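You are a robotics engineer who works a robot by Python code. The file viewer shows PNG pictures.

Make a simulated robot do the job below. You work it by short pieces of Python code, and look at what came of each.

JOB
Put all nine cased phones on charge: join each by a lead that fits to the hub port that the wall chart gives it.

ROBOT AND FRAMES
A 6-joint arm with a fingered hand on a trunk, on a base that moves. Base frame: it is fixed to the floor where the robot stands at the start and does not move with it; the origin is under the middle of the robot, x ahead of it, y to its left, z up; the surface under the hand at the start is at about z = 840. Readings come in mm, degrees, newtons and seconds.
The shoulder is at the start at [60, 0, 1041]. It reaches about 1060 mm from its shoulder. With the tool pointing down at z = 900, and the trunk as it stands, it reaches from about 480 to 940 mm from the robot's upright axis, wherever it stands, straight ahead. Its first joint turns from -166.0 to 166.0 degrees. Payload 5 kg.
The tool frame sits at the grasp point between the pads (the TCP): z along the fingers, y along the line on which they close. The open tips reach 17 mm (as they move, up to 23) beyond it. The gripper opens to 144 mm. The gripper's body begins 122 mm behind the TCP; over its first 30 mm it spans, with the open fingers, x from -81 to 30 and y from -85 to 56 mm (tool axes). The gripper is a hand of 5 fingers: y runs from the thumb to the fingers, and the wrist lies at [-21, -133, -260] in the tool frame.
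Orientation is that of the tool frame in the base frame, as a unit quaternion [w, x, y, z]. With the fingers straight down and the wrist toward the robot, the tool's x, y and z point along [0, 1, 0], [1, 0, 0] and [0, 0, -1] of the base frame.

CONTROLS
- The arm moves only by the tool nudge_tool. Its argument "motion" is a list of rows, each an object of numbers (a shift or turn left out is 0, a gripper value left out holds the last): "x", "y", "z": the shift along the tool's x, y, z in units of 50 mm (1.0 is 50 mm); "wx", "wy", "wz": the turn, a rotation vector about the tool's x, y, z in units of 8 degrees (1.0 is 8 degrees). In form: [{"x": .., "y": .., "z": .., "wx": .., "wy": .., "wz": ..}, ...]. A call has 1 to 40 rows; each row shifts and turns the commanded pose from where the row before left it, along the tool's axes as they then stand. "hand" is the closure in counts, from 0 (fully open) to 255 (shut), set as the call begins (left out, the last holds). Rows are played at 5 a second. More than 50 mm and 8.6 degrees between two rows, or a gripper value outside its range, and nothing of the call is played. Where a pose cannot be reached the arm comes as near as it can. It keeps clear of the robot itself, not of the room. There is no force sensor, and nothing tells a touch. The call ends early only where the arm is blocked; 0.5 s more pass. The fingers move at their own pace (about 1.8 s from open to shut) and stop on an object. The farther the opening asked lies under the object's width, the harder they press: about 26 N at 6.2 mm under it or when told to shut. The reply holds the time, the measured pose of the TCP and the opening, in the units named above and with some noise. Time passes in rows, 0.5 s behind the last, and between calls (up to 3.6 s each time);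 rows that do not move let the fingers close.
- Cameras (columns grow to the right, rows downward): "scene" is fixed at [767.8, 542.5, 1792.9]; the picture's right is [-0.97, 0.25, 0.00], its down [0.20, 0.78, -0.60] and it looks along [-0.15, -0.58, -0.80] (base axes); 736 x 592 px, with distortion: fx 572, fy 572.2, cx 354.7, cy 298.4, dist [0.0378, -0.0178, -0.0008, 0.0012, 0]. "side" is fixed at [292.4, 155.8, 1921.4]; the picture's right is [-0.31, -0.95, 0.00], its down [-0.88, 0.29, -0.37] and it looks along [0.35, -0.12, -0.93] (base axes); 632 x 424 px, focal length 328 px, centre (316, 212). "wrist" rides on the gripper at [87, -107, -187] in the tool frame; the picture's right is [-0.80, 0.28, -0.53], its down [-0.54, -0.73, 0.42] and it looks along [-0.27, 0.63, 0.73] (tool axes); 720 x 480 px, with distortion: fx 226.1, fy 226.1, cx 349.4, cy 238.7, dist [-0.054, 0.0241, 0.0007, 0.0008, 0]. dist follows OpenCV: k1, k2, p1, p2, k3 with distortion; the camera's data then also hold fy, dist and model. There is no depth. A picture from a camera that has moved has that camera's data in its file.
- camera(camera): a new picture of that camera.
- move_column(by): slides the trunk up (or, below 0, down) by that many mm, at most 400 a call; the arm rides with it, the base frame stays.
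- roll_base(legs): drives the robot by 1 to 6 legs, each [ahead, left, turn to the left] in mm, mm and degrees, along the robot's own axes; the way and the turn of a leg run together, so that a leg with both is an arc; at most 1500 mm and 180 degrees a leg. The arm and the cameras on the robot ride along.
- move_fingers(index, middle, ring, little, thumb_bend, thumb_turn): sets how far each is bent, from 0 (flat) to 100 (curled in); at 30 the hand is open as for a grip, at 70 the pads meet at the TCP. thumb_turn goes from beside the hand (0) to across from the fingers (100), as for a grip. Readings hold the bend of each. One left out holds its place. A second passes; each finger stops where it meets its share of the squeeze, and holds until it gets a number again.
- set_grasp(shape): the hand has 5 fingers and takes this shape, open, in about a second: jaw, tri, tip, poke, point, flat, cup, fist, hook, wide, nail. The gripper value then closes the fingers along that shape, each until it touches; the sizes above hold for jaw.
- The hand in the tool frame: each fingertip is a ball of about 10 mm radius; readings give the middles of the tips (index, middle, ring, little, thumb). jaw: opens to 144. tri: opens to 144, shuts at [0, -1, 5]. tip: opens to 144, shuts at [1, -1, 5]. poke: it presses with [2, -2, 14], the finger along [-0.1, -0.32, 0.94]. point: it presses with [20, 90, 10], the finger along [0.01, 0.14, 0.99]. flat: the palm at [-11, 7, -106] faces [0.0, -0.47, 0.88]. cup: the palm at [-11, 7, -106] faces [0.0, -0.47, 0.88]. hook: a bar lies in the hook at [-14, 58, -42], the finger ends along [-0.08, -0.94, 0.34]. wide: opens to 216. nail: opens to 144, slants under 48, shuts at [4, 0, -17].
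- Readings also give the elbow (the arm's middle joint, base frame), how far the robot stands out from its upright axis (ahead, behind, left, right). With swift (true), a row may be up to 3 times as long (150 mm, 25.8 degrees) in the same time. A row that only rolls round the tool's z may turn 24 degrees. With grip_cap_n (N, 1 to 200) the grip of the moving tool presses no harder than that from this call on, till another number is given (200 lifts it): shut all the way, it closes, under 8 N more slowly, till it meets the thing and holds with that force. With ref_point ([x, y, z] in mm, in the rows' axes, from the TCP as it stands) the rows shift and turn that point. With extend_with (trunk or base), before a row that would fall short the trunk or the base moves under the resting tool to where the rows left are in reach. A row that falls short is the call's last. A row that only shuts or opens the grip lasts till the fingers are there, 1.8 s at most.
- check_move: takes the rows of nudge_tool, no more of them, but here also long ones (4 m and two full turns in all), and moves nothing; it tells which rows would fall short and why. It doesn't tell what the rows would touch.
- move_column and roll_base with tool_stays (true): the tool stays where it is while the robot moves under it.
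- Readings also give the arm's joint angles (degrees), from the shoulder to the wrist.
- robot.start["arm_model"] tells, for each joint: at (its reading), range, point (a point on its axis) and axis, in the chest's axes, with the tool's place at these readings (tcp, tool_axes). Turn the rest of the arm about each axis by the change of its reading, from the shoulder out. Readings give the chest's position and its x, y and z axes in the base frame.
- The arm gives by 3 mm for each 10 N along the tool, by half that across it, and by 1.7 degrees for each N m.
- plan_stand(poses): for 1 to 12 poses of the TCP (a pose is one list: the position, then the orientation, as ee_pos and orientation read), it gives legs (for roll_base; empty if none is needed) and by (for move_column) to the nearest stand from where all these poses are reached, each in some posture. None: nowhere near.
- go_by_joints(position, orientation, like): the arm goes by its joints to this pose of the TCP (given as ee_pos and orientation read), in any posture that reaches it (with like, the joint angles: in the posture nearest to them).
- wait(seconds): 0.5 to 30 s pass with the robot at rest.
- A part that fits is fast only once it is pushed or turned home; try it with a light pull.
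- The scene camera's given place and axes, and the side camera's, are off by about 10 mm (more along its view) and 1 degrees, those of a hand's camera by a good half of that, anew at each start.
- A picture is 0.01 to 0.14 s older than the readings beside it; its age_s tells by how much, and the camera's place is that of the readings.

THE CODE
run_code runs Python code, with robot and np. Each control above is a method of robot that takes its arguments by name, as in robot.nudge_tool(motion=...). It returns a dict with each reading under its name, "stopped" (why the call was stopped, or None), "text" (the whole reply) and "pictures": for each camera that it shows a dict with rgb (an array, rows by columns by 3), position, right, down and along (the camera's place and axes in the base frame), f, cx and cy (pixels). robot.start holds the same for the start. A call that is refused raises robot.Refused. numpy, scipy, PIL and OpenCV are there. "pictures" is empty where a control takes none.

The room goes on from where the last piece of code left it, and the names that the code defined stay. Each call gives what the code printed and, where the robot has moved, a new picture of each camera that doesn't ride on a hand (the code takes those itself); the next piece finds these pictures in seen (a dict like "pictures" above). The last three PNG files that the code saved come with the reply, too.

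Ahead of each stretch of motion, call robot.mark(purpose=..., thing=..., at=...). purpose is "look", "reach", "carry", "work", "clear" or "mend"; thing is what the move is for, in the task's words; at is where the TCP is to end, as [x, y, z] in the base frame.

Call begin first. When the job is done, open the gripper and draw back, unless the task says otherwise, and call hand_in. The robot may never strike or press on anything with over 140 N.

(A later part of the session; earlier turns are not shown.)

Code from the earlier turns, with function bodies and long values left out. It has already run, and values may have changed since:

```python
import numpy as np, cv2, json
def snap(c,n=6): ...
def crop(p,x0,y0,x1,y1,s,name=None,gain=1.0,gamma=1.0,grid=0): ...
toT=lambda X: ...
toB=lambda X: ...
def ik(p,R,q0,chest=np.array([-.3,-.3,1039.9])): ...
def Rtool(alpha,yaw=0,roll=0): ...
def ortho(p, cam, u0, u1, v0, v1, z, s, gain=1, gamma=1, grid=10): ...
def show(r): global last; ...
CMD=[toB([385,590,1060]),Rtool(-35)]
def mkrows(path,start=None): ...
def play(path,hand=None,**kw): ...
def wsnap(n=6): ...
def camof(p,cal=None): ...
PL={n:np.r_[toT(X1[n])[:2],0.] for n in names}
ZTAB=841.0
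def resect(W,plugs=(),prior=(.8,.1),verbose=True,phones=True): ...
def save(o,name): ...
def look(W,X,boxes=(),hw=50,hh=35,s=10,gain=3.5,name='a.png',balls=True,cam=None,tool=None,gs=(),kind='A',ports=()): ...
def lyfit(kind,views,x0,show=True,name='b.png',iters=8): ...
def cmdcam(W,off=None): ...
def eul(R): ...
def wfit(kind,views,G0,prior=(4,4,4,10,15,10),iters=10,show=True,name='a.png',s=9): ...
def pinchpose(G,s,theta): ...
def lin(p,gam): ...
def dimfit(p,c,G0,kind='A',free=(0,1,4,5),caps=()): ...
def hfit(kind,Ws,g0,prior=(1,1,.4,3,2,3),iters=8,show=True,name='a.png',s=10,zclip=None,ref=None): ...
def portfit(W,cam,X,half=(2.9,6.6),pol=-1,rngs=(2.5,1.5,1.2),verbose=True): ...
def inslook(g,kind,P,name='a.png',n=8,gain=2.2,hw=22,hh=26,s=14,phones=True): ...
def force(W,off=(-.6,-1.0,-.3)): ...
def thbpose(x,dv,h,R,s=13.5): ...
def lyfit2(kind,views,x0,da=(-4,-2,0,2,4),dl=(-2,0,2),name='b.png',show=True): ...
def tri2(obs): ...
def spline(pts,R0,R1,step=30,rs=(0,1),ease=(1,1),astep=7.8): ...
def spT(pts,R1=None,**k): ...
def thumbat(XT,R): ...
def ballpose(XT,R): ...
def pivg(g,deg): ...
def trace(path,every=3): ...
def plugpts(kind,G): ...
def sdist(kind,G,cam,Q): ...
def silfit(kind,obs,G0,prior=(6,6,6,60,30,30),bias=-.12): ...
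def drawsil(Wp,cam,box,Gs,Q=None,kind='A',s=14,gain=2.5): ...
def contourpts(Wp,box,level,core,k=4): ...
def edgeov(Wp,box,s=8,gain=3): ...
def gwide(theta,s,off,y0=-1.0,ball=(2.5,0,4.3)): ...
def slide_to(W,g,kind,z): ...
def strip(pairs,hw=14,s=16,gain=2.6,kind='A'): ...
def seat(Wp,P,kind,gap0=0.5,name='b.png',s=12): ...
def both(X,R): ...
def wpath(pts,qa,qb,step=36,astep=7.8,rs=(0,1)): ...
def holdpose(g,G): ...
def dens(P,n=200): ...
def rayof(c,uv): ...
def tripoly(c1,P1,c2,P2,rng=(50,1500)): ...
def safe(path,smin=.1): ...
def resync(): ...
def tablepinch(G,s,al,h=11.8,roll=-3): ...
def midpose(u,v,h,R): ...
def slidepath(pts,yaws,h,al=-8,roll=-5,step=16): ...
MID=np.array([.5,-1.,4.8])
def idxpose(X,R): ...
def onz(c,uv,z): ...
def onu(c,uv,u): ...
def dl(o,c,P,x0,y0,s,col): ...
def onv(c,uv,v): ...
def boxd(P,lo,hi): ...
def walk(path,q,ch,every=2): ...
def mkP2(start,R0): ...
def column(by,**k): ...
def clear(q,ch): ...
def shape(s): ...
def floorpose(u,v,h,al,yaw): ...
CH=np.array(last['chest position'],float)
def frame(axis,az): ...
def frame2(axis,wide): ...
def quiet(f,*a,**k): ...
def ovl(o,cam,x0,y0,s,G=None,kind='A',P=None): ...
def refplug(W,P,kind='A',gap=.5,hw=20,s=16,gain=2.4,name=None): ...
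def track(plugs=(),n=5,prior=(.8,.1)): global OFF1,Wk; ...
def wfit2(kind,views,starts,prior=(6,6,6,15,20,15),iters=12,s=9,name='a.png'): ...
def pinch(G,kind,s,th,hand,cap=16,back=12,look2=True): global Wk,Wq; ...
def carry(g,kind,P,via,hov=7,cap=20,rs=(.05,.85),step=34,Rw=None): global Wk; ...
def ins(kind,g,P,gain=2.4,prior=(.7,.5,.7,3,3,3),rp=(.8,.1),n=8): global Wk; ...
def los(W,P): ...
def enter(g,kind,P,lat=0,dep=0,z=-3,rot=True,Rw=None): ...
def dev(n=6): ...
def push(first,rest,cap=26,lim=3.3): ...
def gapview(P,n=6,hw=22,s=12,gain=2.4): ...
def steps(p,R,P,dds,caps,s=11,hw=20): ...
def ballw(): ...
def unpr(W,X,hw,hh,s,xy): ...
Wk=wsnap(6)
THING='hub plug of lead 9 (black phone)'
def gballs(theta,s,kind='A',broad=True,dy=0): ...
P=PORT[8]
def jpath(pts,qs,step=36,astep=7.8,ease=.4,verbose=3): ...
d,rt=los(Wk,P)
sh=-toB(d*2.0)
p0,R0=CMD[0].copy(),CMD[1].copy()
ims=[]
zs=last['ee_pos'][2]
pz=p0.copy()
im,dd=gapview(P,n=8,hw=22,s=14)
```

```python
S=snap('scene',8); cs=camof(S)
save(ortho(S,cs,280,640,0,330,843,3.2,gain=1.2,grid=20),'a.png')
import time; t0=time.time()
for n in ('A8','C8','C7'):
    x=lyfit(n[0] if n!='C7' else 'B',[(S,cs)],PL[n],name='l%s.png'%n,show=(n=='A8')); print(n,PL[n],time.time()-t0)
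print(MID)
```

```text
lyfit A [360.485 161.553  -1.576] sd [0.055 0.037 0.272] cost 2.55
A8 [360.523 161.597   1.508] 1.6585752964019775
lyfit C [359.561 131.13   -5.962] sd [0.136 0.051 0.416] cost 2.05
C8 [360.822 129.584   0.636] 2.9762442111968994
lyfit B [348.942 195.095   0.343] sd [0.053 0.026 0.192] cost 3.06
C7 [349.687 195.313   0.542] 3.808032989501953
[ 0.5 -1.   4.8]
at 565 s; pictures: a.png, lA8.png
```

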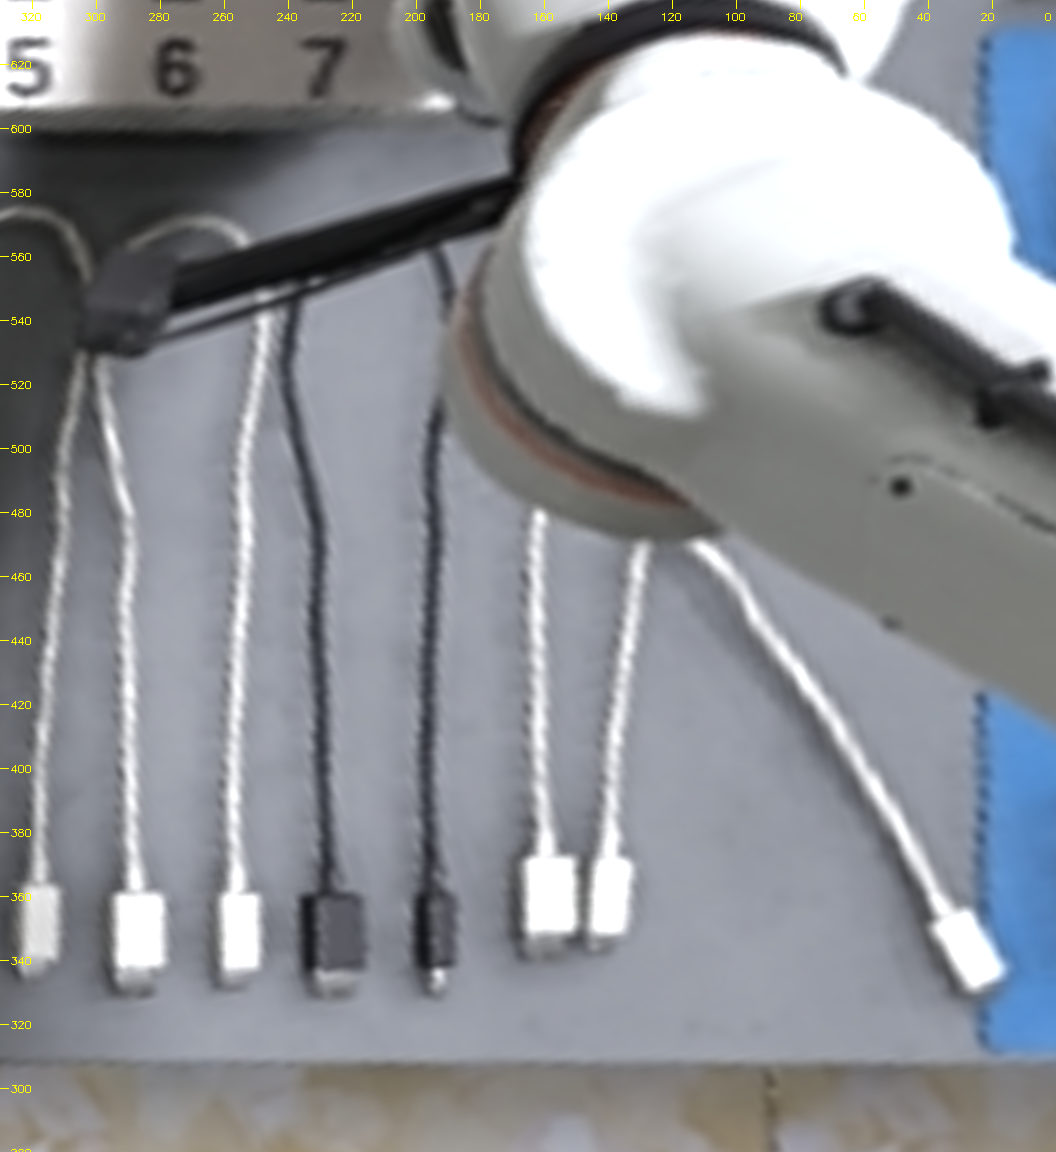

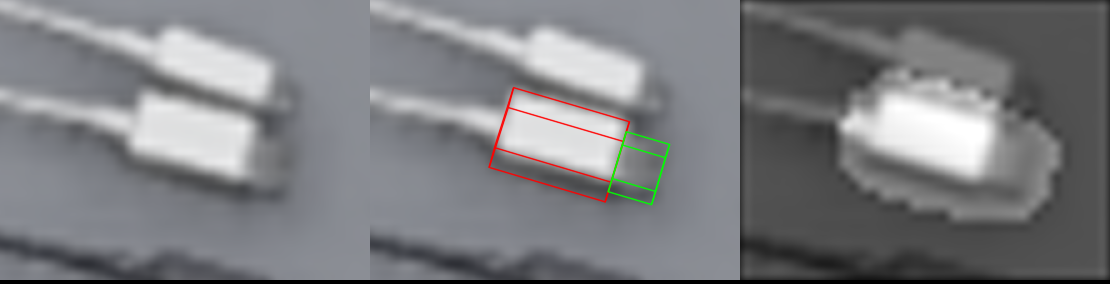

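```python
xC=lyfit('C',[(S,cs)],np.array([360.5,141.5,-5]),name='b.png'); PL['C8']=xC; PL['A8']=np.array([360.5,161.55,-.5])
OFF1=np.array([-1.5,-1.2,1.7])
THB=np.array([0,-13.7,4.]); 
def thumbpose(u,v,h,R): return toB([u,v,ZTAB+h+11.5])-R@THB-toB(OFF1),R
Rd=Rtool(-8,0,10)
pd,_=thumbpose(xC[0]+1,xC[1],6.5+6,Rd)
qe=ik(pd,Rd,np.array([60,20,0,125,-140,-65,55.]),CH)[0]; print(qe.round())
qs0=ik(CMD[0],CMD[1],np.array(last['joint angles'],float),CH)[0]
c0=toT(CMD[0])
pts=[CMD[0],toB(c0+[-2,24,24]),toB([590,245,955]),toB([450,190,925]),pd+toB([8,4,22]),pd]
qs=[qs0[4:],qs0[4:]+[-1,0,0],[-112,30,70],[-128,-30,55],qe[4:]+[0,3,0],qe[4:]]
path,QQ=jpath(pts,qs,verbose=2)
r=robot.check_move(motion=mkrows(path)); print(r['text'][:200])
```

```text
lyfit C [359.88  142.683  -3.765] sd [0.068 0.026 0.25 ] cost 2.73
[  63.   38.    0.  109. -118.  -85.   62.]
   0 [637. 221. 905.] [  21.   36.  108. -107.   38.   77.] z [ 0.07 -0.53 -0.85] {'slab': 49, 'hub': 19, 'ph': -2, 'ph2': 52, 'cords': 34}
   2 [618. 242. 938.] [  19.   29.  113. -109.   36.   75.] z [ 0.13 -0.55 -0.83] {'hub': 52, 'ph': 20, 'cords': 63}
   4 [585. 244. 957.] [  20.   21.  121. -113.   29.   69.] z [ 0.19 -0.57 -0.8 ] {'ph': 58}
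   6 [552. 236. 958.] [  23.   16.  127. -117.   18.   65.] z [ 0.24 -0.57 -0.79] {}
   8 [520. 223. 950.] [  29.   12.  131. -122.    4.   60.] z [ 0.28 -0.54 -0.79] {}
   10 [486. 207. 938.] [  36.   11.  132. -126.  -13.   57.] z [ 0.3  -0.48 -0.83] {}
   12 [444. 188. 923.] [  44.   12.  130. -128.  -33.   55.] z [ 0.24 -0.36 -0.9 ] {'slab': 68}
   14 [412. 175. 913.] [  52.   18.  124. -125.  -53.   57.] z [ 0.11 -0.18 -0.98] {'slab': 58}
   16 [389. 167. 905.] [  58.   26.  118. -120.  -70.   60.] z [-0.01 -0.   -1.  ] {'slab': 49}
   18 [369. 160. 888.] [  62.   34.  112. -118.  -83.   62.] z [-0.1   0.14 -0.98] {'slab': 32}
   19 [363. 157. 870.] [  63.   38.  109. -118.  -85.   62.] z [-0.14  0.17 -0.98] {'slab': 14}
   n 20 J3 max 132 min {'slab': 14, 'hub': 19, 'ph': -2, 'wall': 152, 'ph2': 52, 'cords': 34}
every row is in reach
fingertips at the last pose, as now bent (base frame): [[393.0, -56.0, 866.0], [400.0, -93.0, 950.0], [418.0, -109.0, 955.0], [433.0, -121.0, 959.0], [381.0, -76.0, 864.0]]
at 565 s; pictures: scene, side, b.png
```

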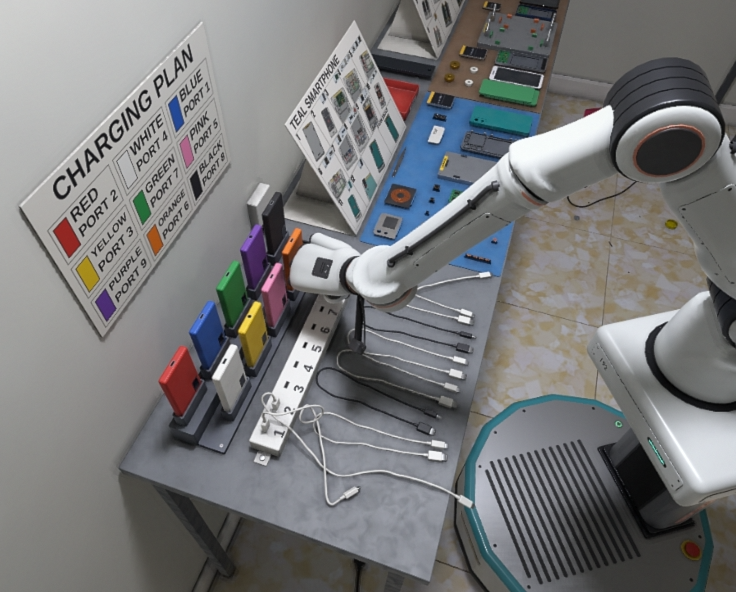

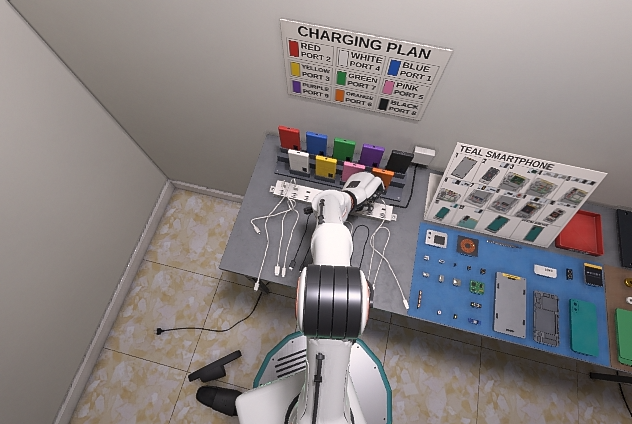

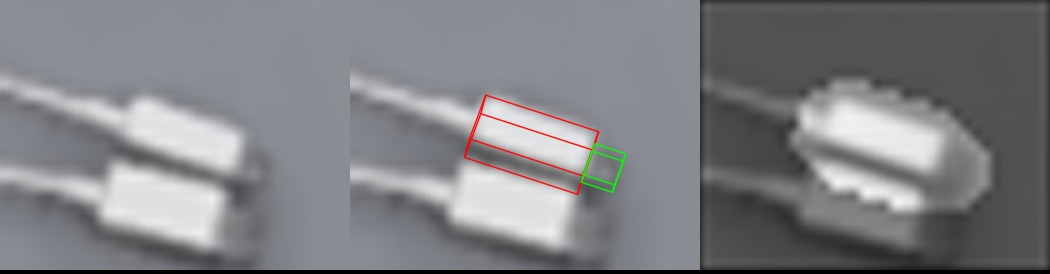

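```python
robot.mark(purpose='clear',thing=THING,at=list(path[2][0]))
c=(CMD[0]-[0,0,.5],CMD[1].copy())
play([c,c,((c[0]+path[0][0])/2,path[0][1])]+path[:3],hand=216)
Wr=wsnap(6); resect(Wr); im=refplug(Wr,P,hw=24,s=12,name='b.png')
THING='lead 8 (green phone)'
robot.mark(purpose='reach',thing=THING,at=list(pd))
play(path[3:]+[path[-1]],hand=246)
track(plugs=['A7'],n=6)
S=snap('scene',6); cs=camof(S)
look(Wk,toB([360,150,845]),boxes=['A8','C8'],hw=50,hh=35,s=9,gain=2,tool=Wk['tool'],cam=Wk['camr'],name='a.png')
crop(S,230,170,530,470,4,'c.png',gain=1.1)
```

```text
t 567.1 T [620.213 243.623 937.6  ] alpha 8.9 y [0.987 0.147 0.057] w 25.3 stop None q [18.7, 29.0, 0.0, 113.5, -109.3, 36.2, 74.6] chest [49.9, 201.6, 1167.6]
   n 6 cmd [618.36  242.019 937.519] meas-cmd [1.853 1.604 0.081] rot [-0.24  -0.061 -0.082] tips [0.5, 21.0, 4.4] [0.5, -22.2, 3.5]
resect n 16 6 cost 34/148 d [ 1.097  0.97  -1.733  0.054 -0.004  0.1  ] tool [618.112 242.217 939.002] -cmd [-0.248  0.198  1.483] rot [-0.01  -0.17  -0.008]
t 571.6 T [362.854 155.801 870.1  ] alpha -8.5 y [-0.002  0.984  0.176] w 5.3 stop None q [62.3, 38.5, 0.0, 108.8, -117.7, -85.0, 62.1] chest [49.9, 201.9, 1168.3]
   n 18 cmd [362.936 156.687 869.58 ] meas-cmd [-0.082 -0.886  0.52 ] rot [0.129 0.374 0.192] tips [2.6, 12.9, 6.1] [-0.1, -14.5, 4.1]
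resect n 15 3 cost 9/75 d [-1.958  0.233 -0.388  0.045  0.108 -0.002] tool [362.077 154.549 869.889] -cmd [-0.859 -2.139  0.309] rot [0.219 0.285 0.11 ]
at 572 s; pictures: scene, side, b.png, a.png, c.png
```

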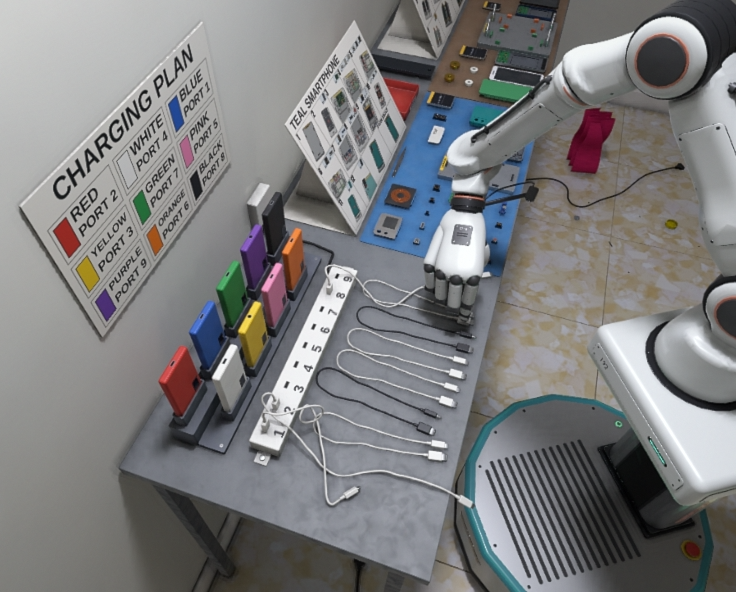

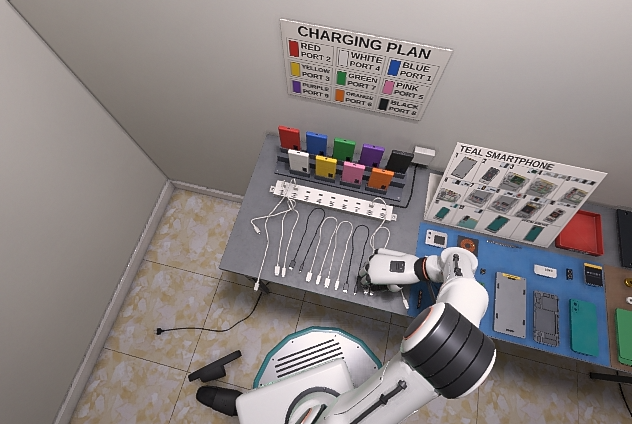

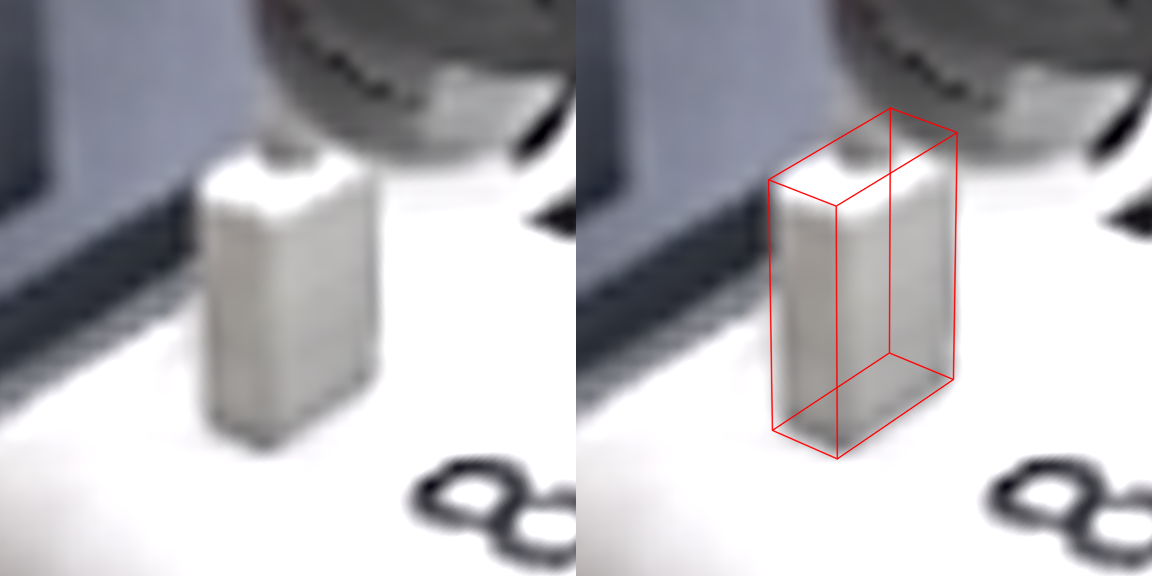

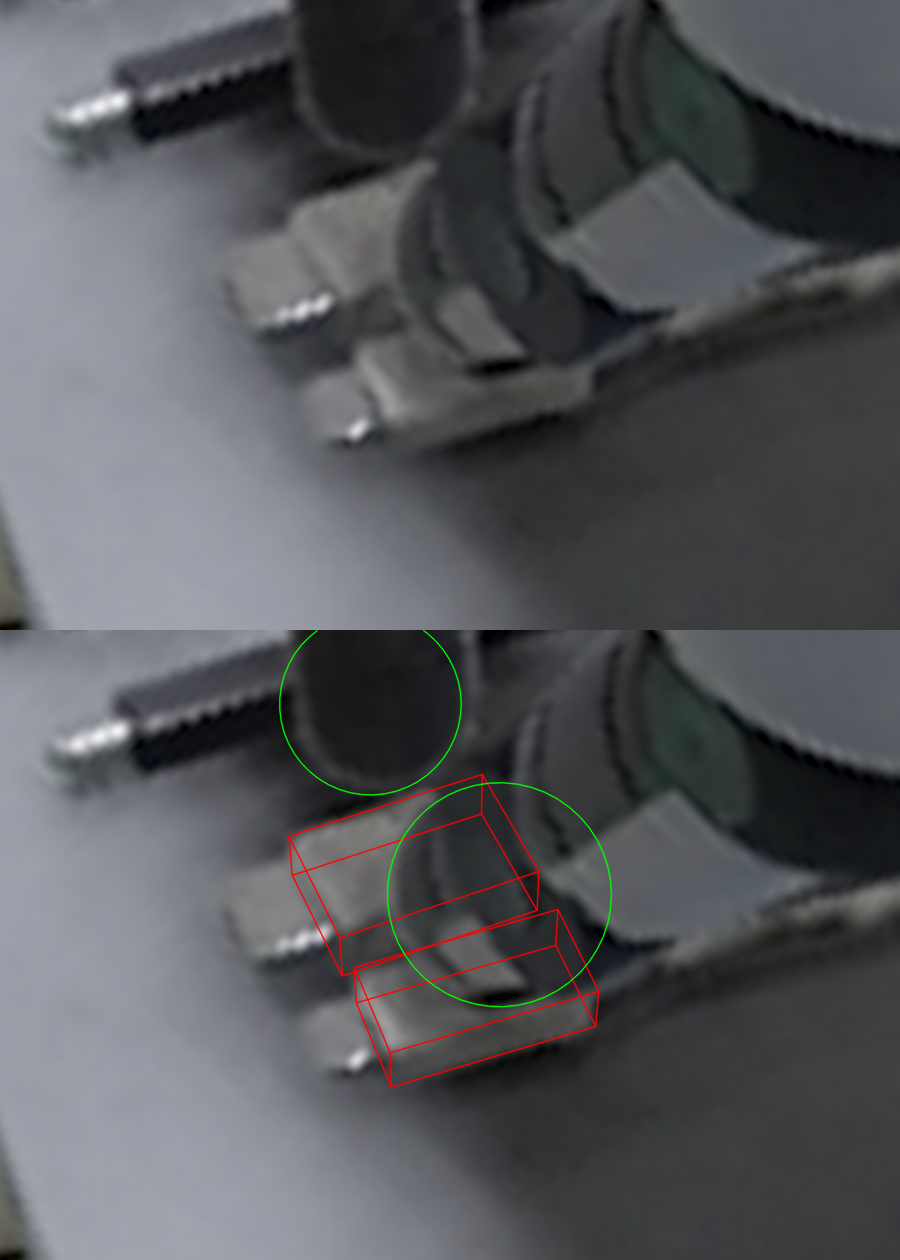

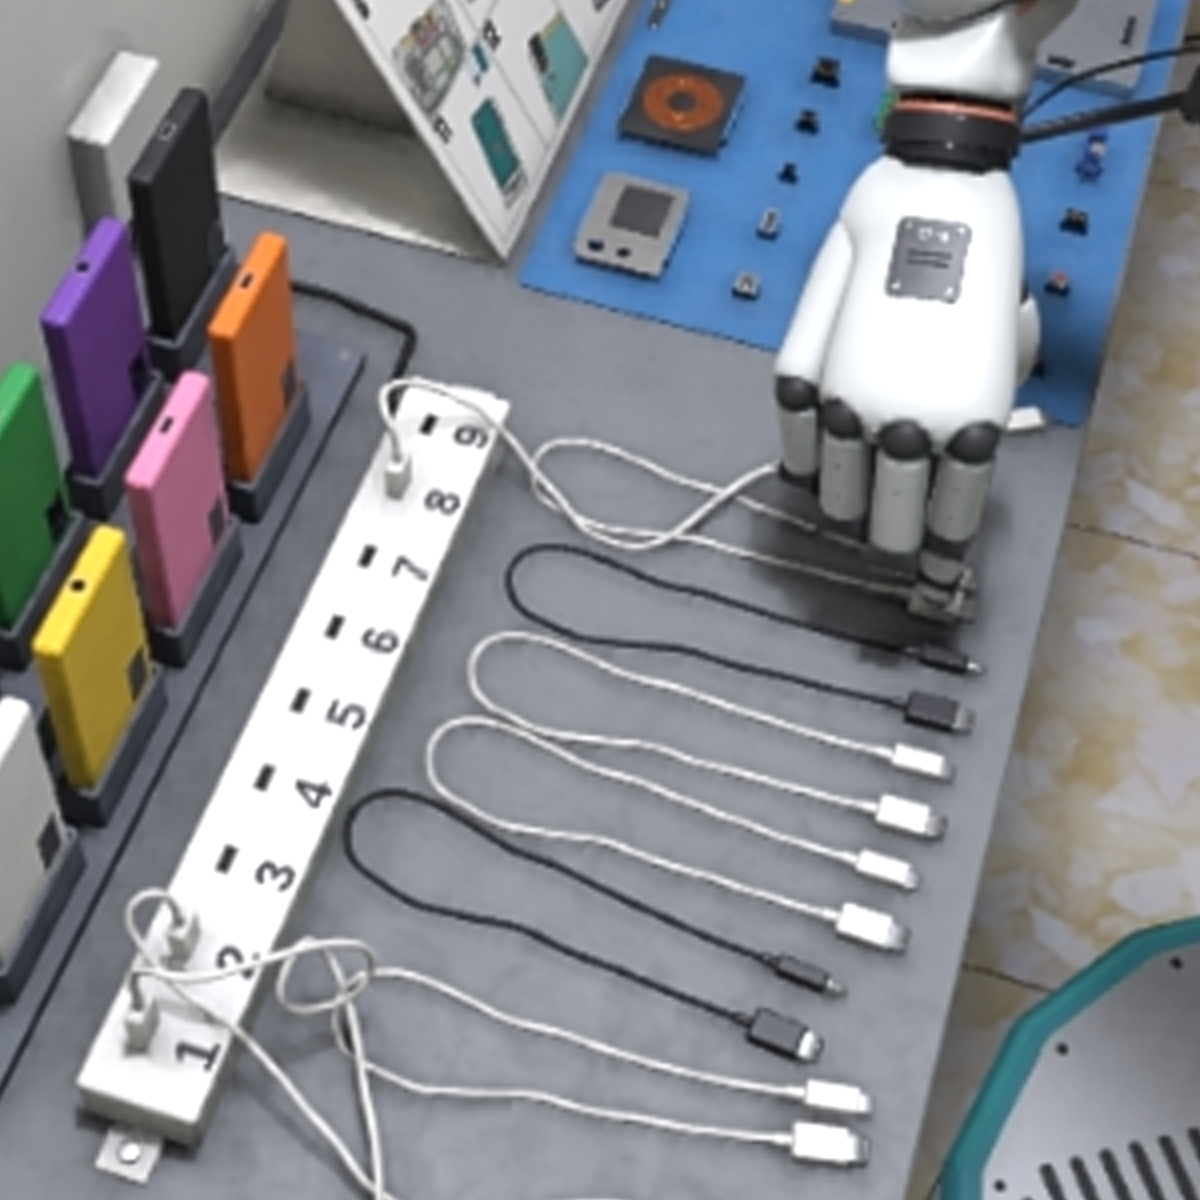

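```python
x=PL['C8']; Rp=Rtool(-8,0,-5)
a=thumbpose(x[0]+1,x[1]+.5,5.3,Rd); b=thumbpose(x[0]+1,x[1]-8,5.3,Rd); c=thumbpose(x[0]+1,x[1]-16,5.3,Rd); d_=thumbpose(x[0]+1,x[1]-16,11,Rd)
xa=PL['A8']; e=midpose(xa[0]+27,xa[1],21,Rp)
path=[((CMD[0]+a[0])/2,Rd),a,b,c,d_]+spline([d_[0],(d_[0]+e[0])/2+[0,0,3],e[0]],Rd,Rp,step=16)
robot.mark(purpose='work',thing=THING,at=list(e[0]))
play(safe(path+[path[-1]]),hand=246)
track(plugs=['A7'],n=6)
look(Wk,toB([360,150,845]),boxes=['A8','C8'],hw=55,hh=35,s=9,gain=2,tool=Wk['tool'],cam=Wk['camr'],name='a.png')
```

```text
rows 9 jstep 8 smin 0.40 [  53.   33.  108. -129.  -86.   61.] [  64.   40.  111. -118.  -69.   69.] cam z 1039
t 573.6 T [391.916 165.186 867.2  ] alpha -8.6 y [-0.     0.996 -0.086] w 6.5 stop None q [53.3, 33.4, 0.0, 110.9, -128.7, -69.7, 69.5] chest [50.2, 202.2, 1168.3]
   n 9 cmd [389.523 165.093 866.27 ] meas-cmd [2.393 0.093 0.93 ] rot [ 0.065  0.595 -0.026] tips [2.6, 12.9, 6.1] [-0.1, -14.5, 4.1]
resect n 14 5 cost 32/140 d [-1.326  0.13   1.436 -0.019  0.075  0.006] tool [388.821 163.411 867.132] -cmd [-0.702 -1.682  0.862] rot [-0.001  0.435 -0.096]
at 574 s; pictures: scene, side, a.png
```

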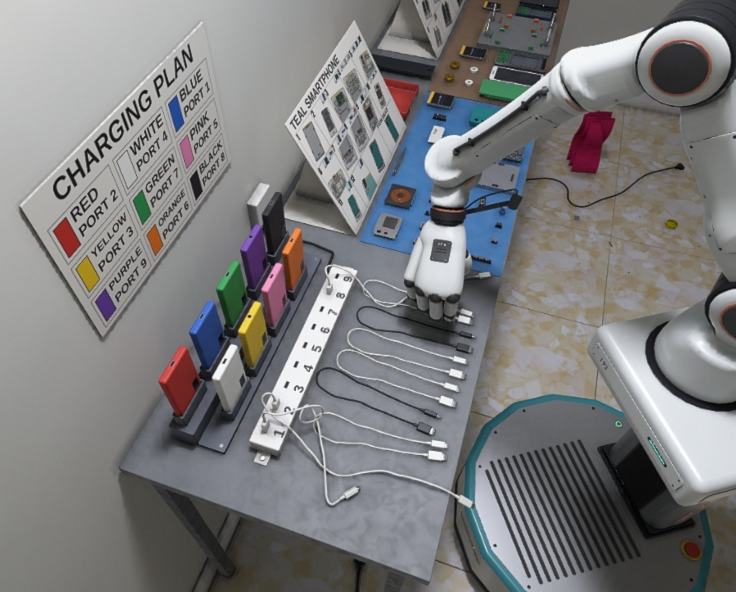

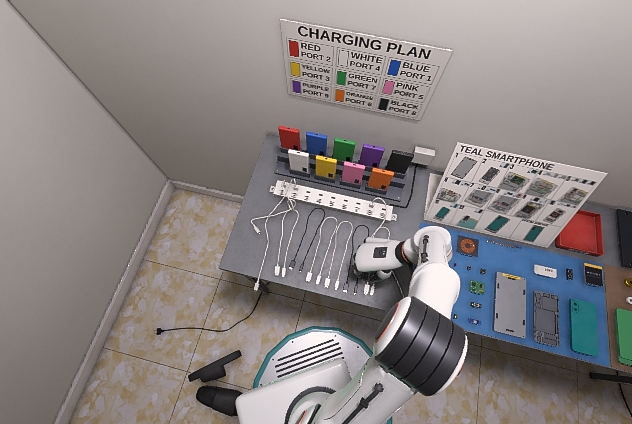

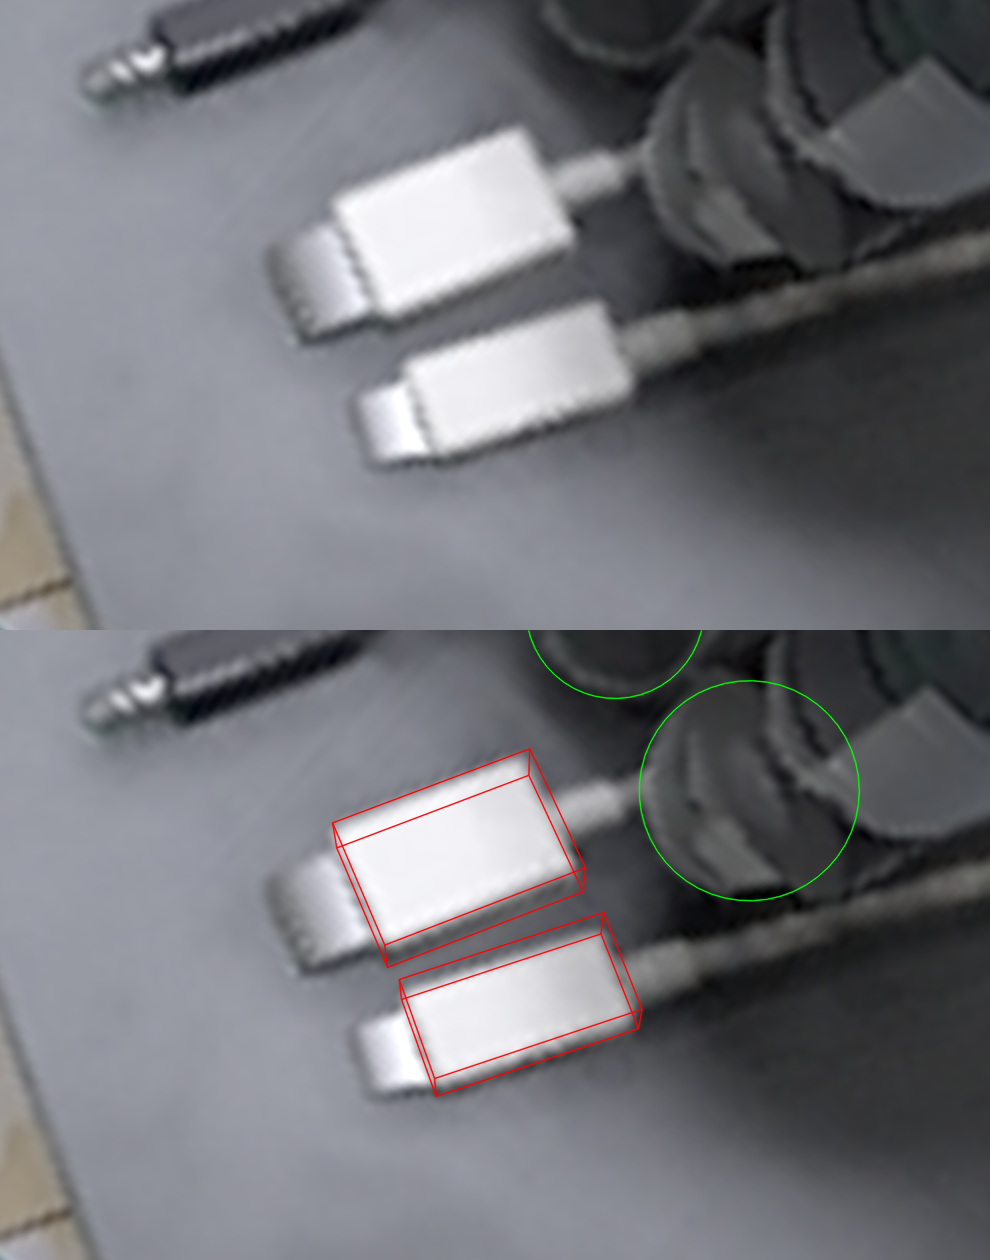

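```python
a=thumbpose(x[0]+1,x[1]+.8,3.0,Rd)
path=spline([CMD[0],a[0]+toB([3,0,9]),a[0]],Rp,Rd,step=14,rs=(0,.8))
robot.mark(purpose='mend',thing=THING,at=list(a[0]))
play(safe(path+[path[-1]]),hand=246)
track(plugs=['A7'],n=6)
look(Wk,toB([360,150,845]),boxes=['A8','C8'],hw=55,hh=35,s=9,gain=2,tool=Wk['tool'],cam=Wk['camr'],name='a.png')
ft=np.array(last['fingertips']); print('thumb centre',toT(Wk['tool'][0]+Wk['tool'][1]@ft[4]))
```

```text
rows 5 jstep 7 smin 0.40 [  56.   34.  109. -126.  -84.   61.] [  62.   39.  111. -118.  -73.   67.] cam z 1037
t 575.1 T [363.792 155.455 867.8  ] alpha -7.7 y [0.    0.985 0.171] w 5.9 stop None q [62.2, 38.4, 0.0, 109.4, -117.9, -83.6, 61.0] chest [49.6, 200.9, 1168.0]
   n 5 cmd [362.138 157.97  860.917] meas-cmd [ 1.654 -2.514  6.883] rot [-0.131 -0.397 -0.077] tips [2.6, 12.9, 6.1] [0.0, -11.9, 3.9]
resect n 15 3 cost 12/83 d [-1.485  0.642 -0.537 -0.024  0.117 -0.008] tool [361.799 154.759 866.07 ] -cmd [-0.339 -3.21   5.153] rot [-0.236 -0.319 -0.047]
thumb centre [361.279 143.687 860.243]
at 575 s; pictures: scene, side, a.png
```

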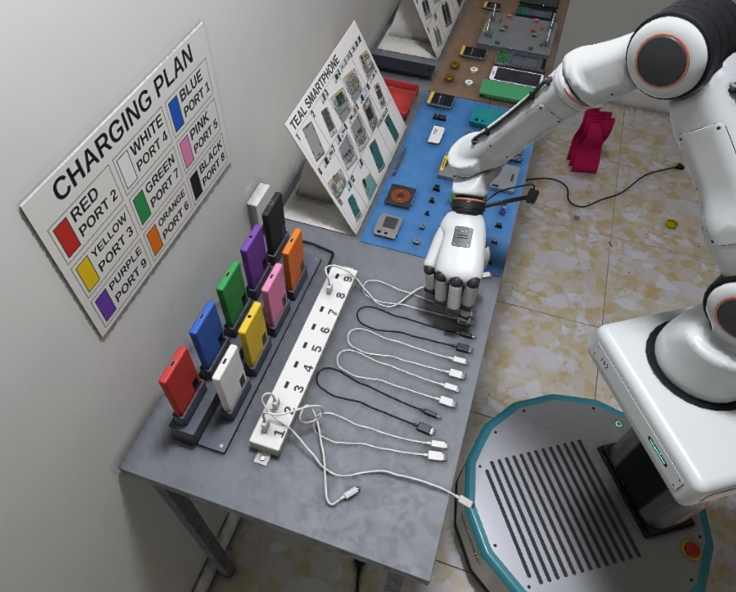

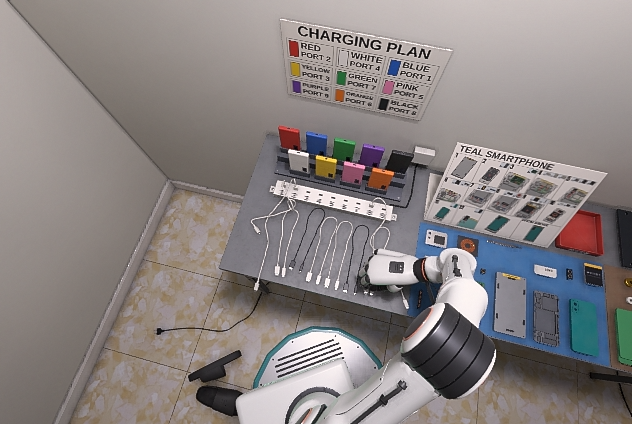

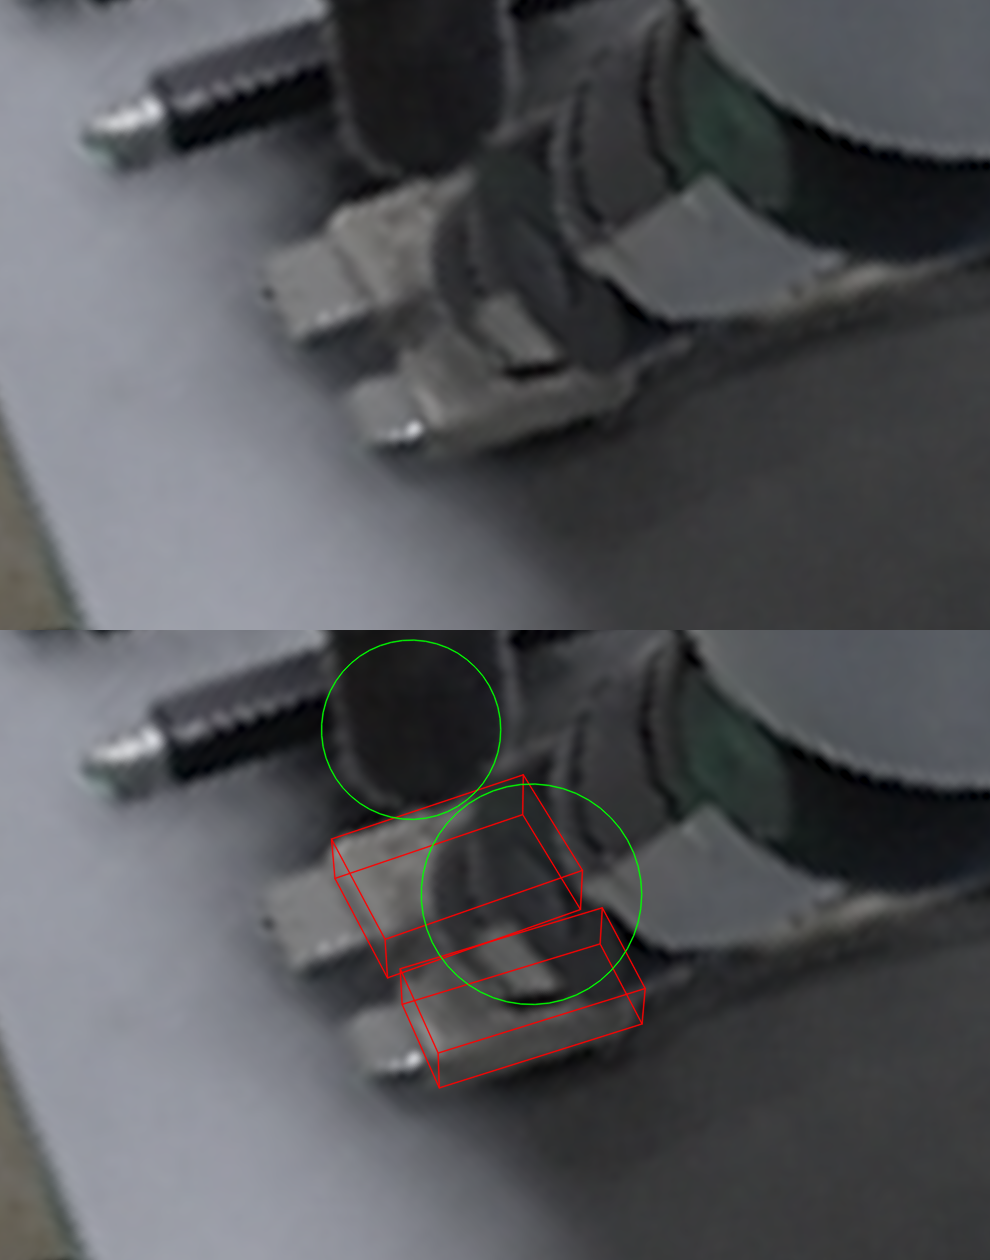

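```python
X=toB([360,150,845]); c=Wk['camr']
for xy in [(505,374),(535,370),(562,360),(470,315),(510,295)]:
    uv=np.ravel(unpr(Wk,X,55,35,9,xy)); Y=onz(c,uv,847.5); print(xy,Y.round(1),'tool',(Wk['tool'][1].T@(toB(Y)-Wk['tool'][0])).round(1))
print(toT(c.pos))
```

```text
(505, 374) [356.8 140.5 847.5] tool [  2.8 -17.2  16.4]
(535, 370) [359.9 139.6 847.5] tool [ -0.3 -18.1  15.8]
(562, 360) [363.2 139.6 847.5] tool [ -3.5 -18.1  15.4]
(470, 315) [356.7 149.4 847.5] tool [ 2.7 -8.5 17.9]
(510, 295) [361.9 150.1 847.5] tool [-2.4 -7.8 17.3]
[ 296.018   11.23  1040.52 ]
at 575 s; pictures: none, as the robot has not moved
```

```python
p0=CMD[0].copy()
path=[(p0+toB([3,1,3.2]),Rd),(p0+toB([5,6,3.0]),Rd),(p0+toB([5,11,3.0]),Rd),(p0+toB([5,15,3.0]),Rd)]
robot.mark(purpose='work',thing=THING,at=list(path[-1][0]))
play(safe(path),hand=246)
track(plugs=['A7'],n=6)
look(Wk,toB([360,155,845]),boxes=['A8','C8'],hw=55,hh=35,s=9,gain=2,tool=Wk['tool'],cam=Wk['camr'],name='a.png')
ft=np.array(last['fingertips']); print('thumb centre',toT(Wk['tool'][0]+Wk['tool'][1]@ft[4]))
```

```text
rows 4 jstep 1 smin 0.41 [  60.   38.  109. -118.  -84.   61.] [  62.   39.  110. -117.  -83.   61.] cam z 1040
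t 576.4 T [366.577 172.142 866.9  ] alpha -8.1 y [-0.003  0.985  0.17 ] w 6.4 stop None q [60.5, 38.0, 0.0, 110.0, -117.1, -82.8, 61.5] chest [49.9, 201.0, 1167.9]
   n 4 cmd [367.138 172.97  863.917] meas-cmd [-0.56  -0.828  2.983] rot [-0.209 -0.084  0.177] tips [2.6, 12.9, 6.1] [-0.2, -17.0, 4.4]
resect n 15 2 cost 8/74 d [-0.765  0.105 -0.8   -0.046  0.147 -0.044] tool [365.381 170.394 867.095] -cmd [-1.757 -2.576  3.178] rot [-0.178 -0.081  0.027]
thumb centre [364.984 154.391 859.874]
at 576 s; pictures: scene, side, a.png
```

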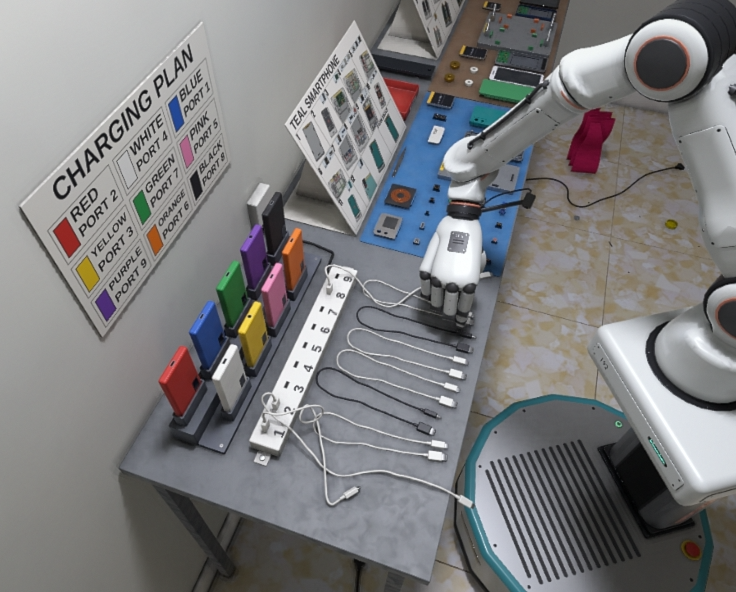

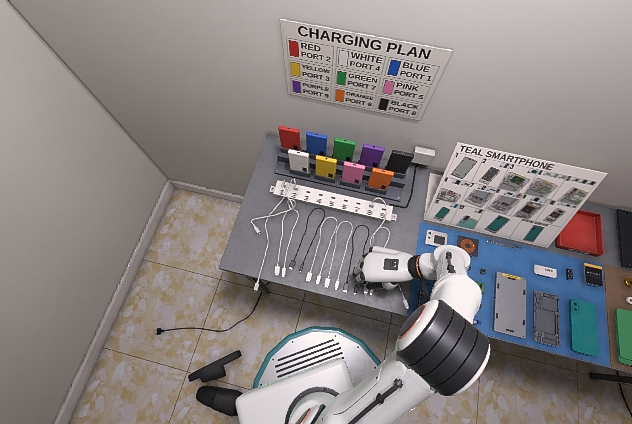

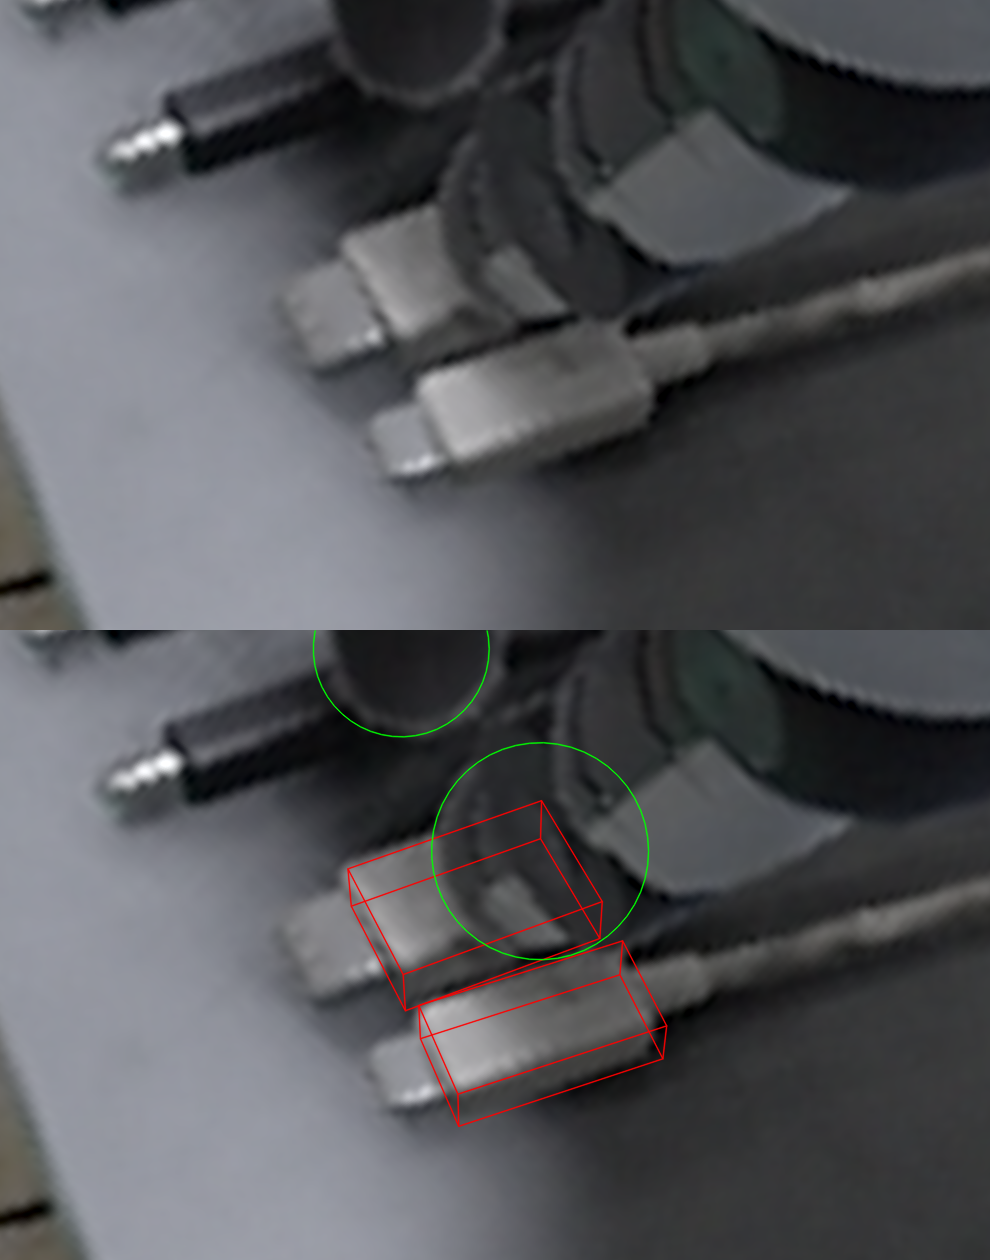

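```python
OFF1=np.array([-.9,-1.8,1.0])
Rq=Rtool(-8,0,-2)
s0=midpose(386,165.2,13.4,Rq)
path=spline([CMD[0],CMD[0]+toB([3,-1,6]),s0[0]+toB([0,0,6]),s0[0]],Rd,Rq,step=12,rs=(.1,.85))
path+=slidepath([(386,165.2),(378,165.8),(366,170),(352,174)],[0,0,-3,-4],13.4,roll=-2,step=10)
robot.mark(purpose='work',thing=THING,at=list(path[-1][0]))
play(safe(path),hand=246)
track(plugs=['A7'],n=6)
look(Wk,toB([345,160,845]),boxes=['A8','C8'],hw=55,hh=35,s=9,gain=2,tool=Wk['tool'],cam=Wk['camr'],name='a.png')
```

```text
rows 9 jstep 5 smin 0.40 [  55.   31.  110. -126.  -82.   62.] [  60.   37.  119. -118.  -66.   67.] cam z 1049
t 578.6 T [352.518 176.389 859.5  ] alpha -8.2 y [ 0.07   0.997 -0.034] w 6.5 stop None q [56.0, 30.9, 0.0, 118.7, -124.6, -66.3, 63.6] chest [49.2, 200.5, 1168.1]
   n 9 cmd [354.141 176.879 858.046] meas-cmd [-1.623 -0.49   1.454] rot [ 0.039  0.047 -0.027] tips [2.6, 12.9, 6.1] [0.2, -14.0, 3.7]
resect n 16 6 cost 34/123 d [-0.92   0.219 -0.017 -0.078  0.056  0.063] tool [351.873 175.453 858.897] -cmd [-2.269 -1.426  0.851] rot [ 0.013  0.043 -0.116]
at 579 s; pictures: scene, side, a.png
```

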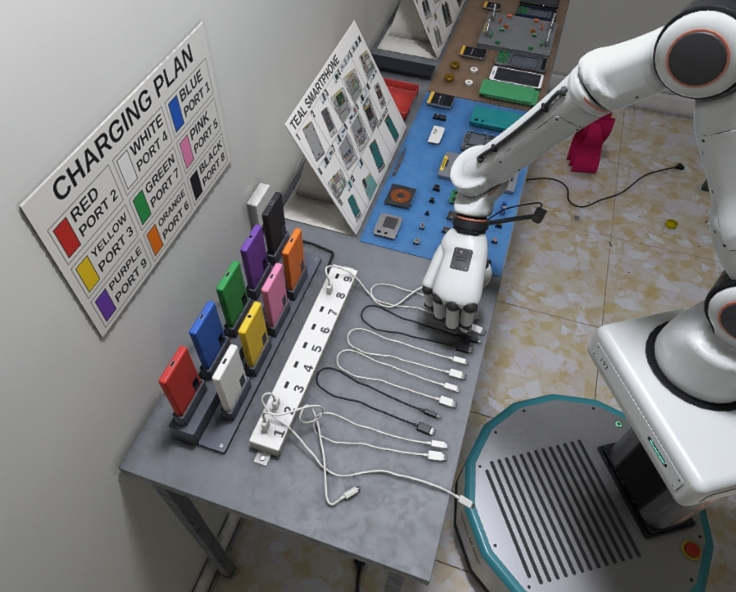

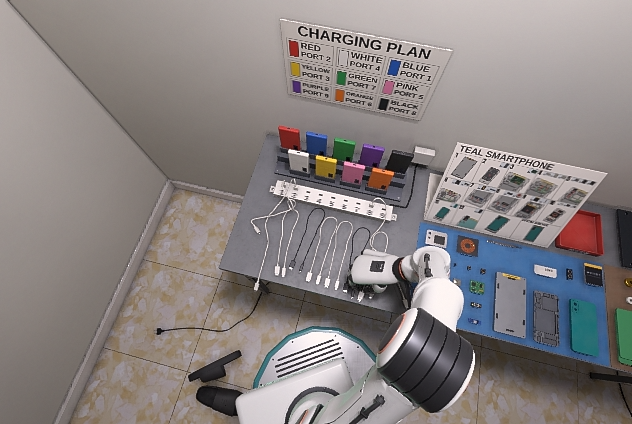

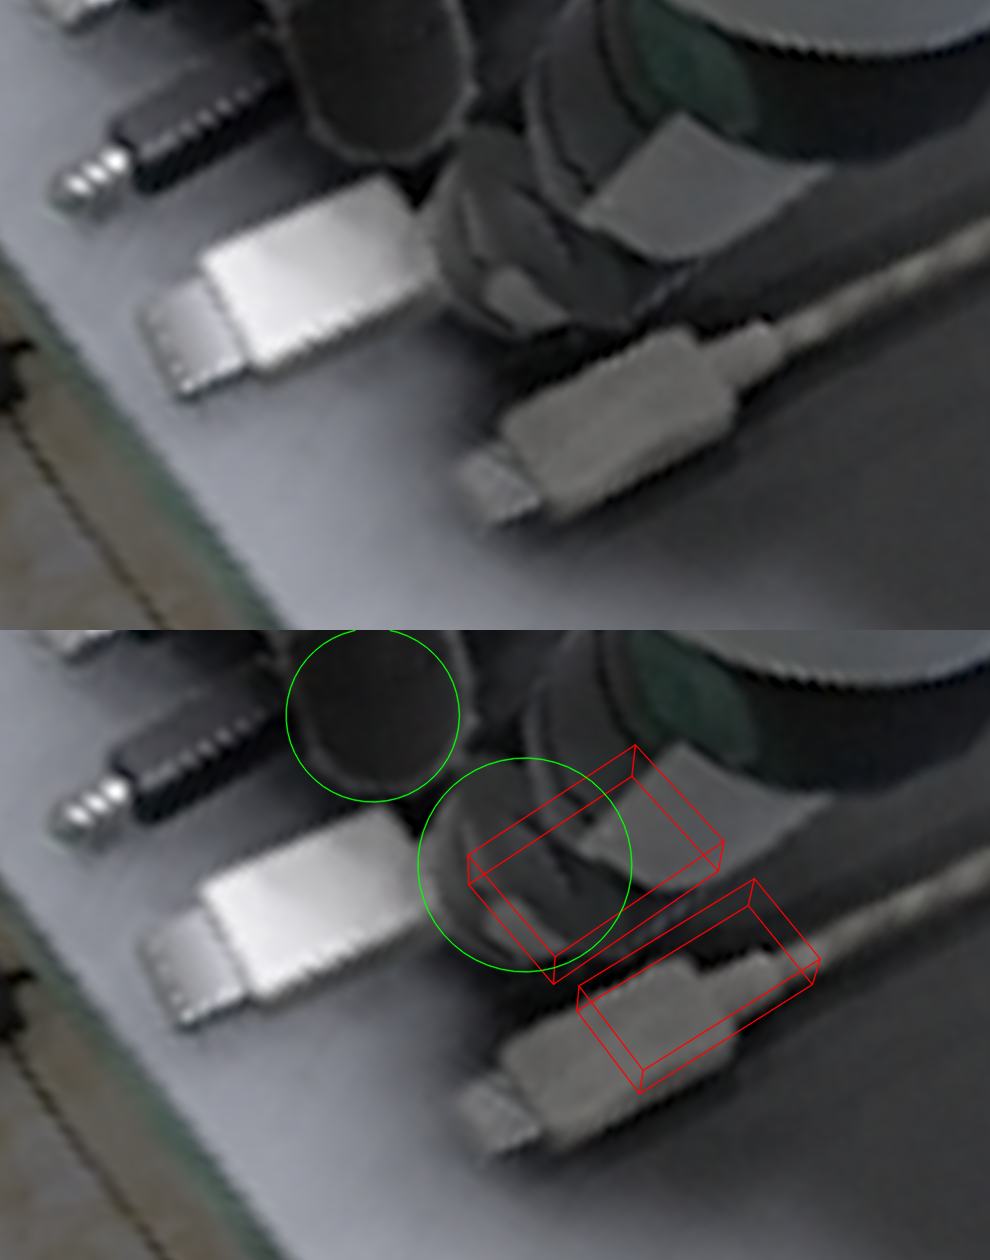

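```python
OFF1=np.array([-1.8,-1.5,.9])
pts=[(340,173,13.4),(327,172,13.4),(315,172,13.4),(306,172,12.8),(300,172,10),(295.5,172,5.5),(293,172,1.5)]
path=[midpose(u,v,h,Rtool(-8,yw,-2)) for (u,v,h),yw in zip(pts,[-3,-2,-1,0,0,0,0])]
walk(path,last['joint angles'],CH,0)
robot.mark(purpose='work',thing=THING,at=list(path[-1][0]))
play(safe(path),hand=246)
track(plugs=['A6'],n=6); S=snap('scene',6); cs=camof(S)
look(Wk,toB([290,172,835]),hw=45,hh=35,s=9,gain=2.2,tool=Wk['tool'],cam=Wk['camr'],name='a.png')
crop(S,440,295,520,375,10,'b.png',gain=1.2)
```

```text
min {'slab': 0, 'leg': 371, 'slip': 864, 'hub': 171, 'ph': 254, 'wall': 399, 'ph2': 309, 'cords': 218, 'base': 534, 'floor': 856}
   rows 7 jstep 2 smin 0.41 [  56.   28.  120. -127.  -66.   56.] [  58.   30.  127. -125.  -63.   62.] cam z 1047
t 580.5 T [298.8   173.091 855.   ] alpha -7.4 y [ 0.001  0.999 -0.046] w 6.3 stop None q [58.3, 26.8, 0.0, 126.8, -127.9, -63.5, 56.5] chest [48.7, 201.9, 1167.5]
   n 7 cmd [295.963 174.663 846.246] meas-cmd [ 2.837 -1.572  8.754] rot [-0.654 -0.646 -0.005] tips [2.5, 11.8, 6.0] [-3.1, -11.7, 2.6]
resect n 16 3 cost 10/83 d [ 0.053 -0.211  1.502 -0.001 -0.092  0.145] tool [298.955 172.151 856.184] -cmd [ 2.992 -2.512  9.938] rot [-0.804 -0.62   0.034]
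at 581 s; pictures: scene, side, a.png, b.png
```

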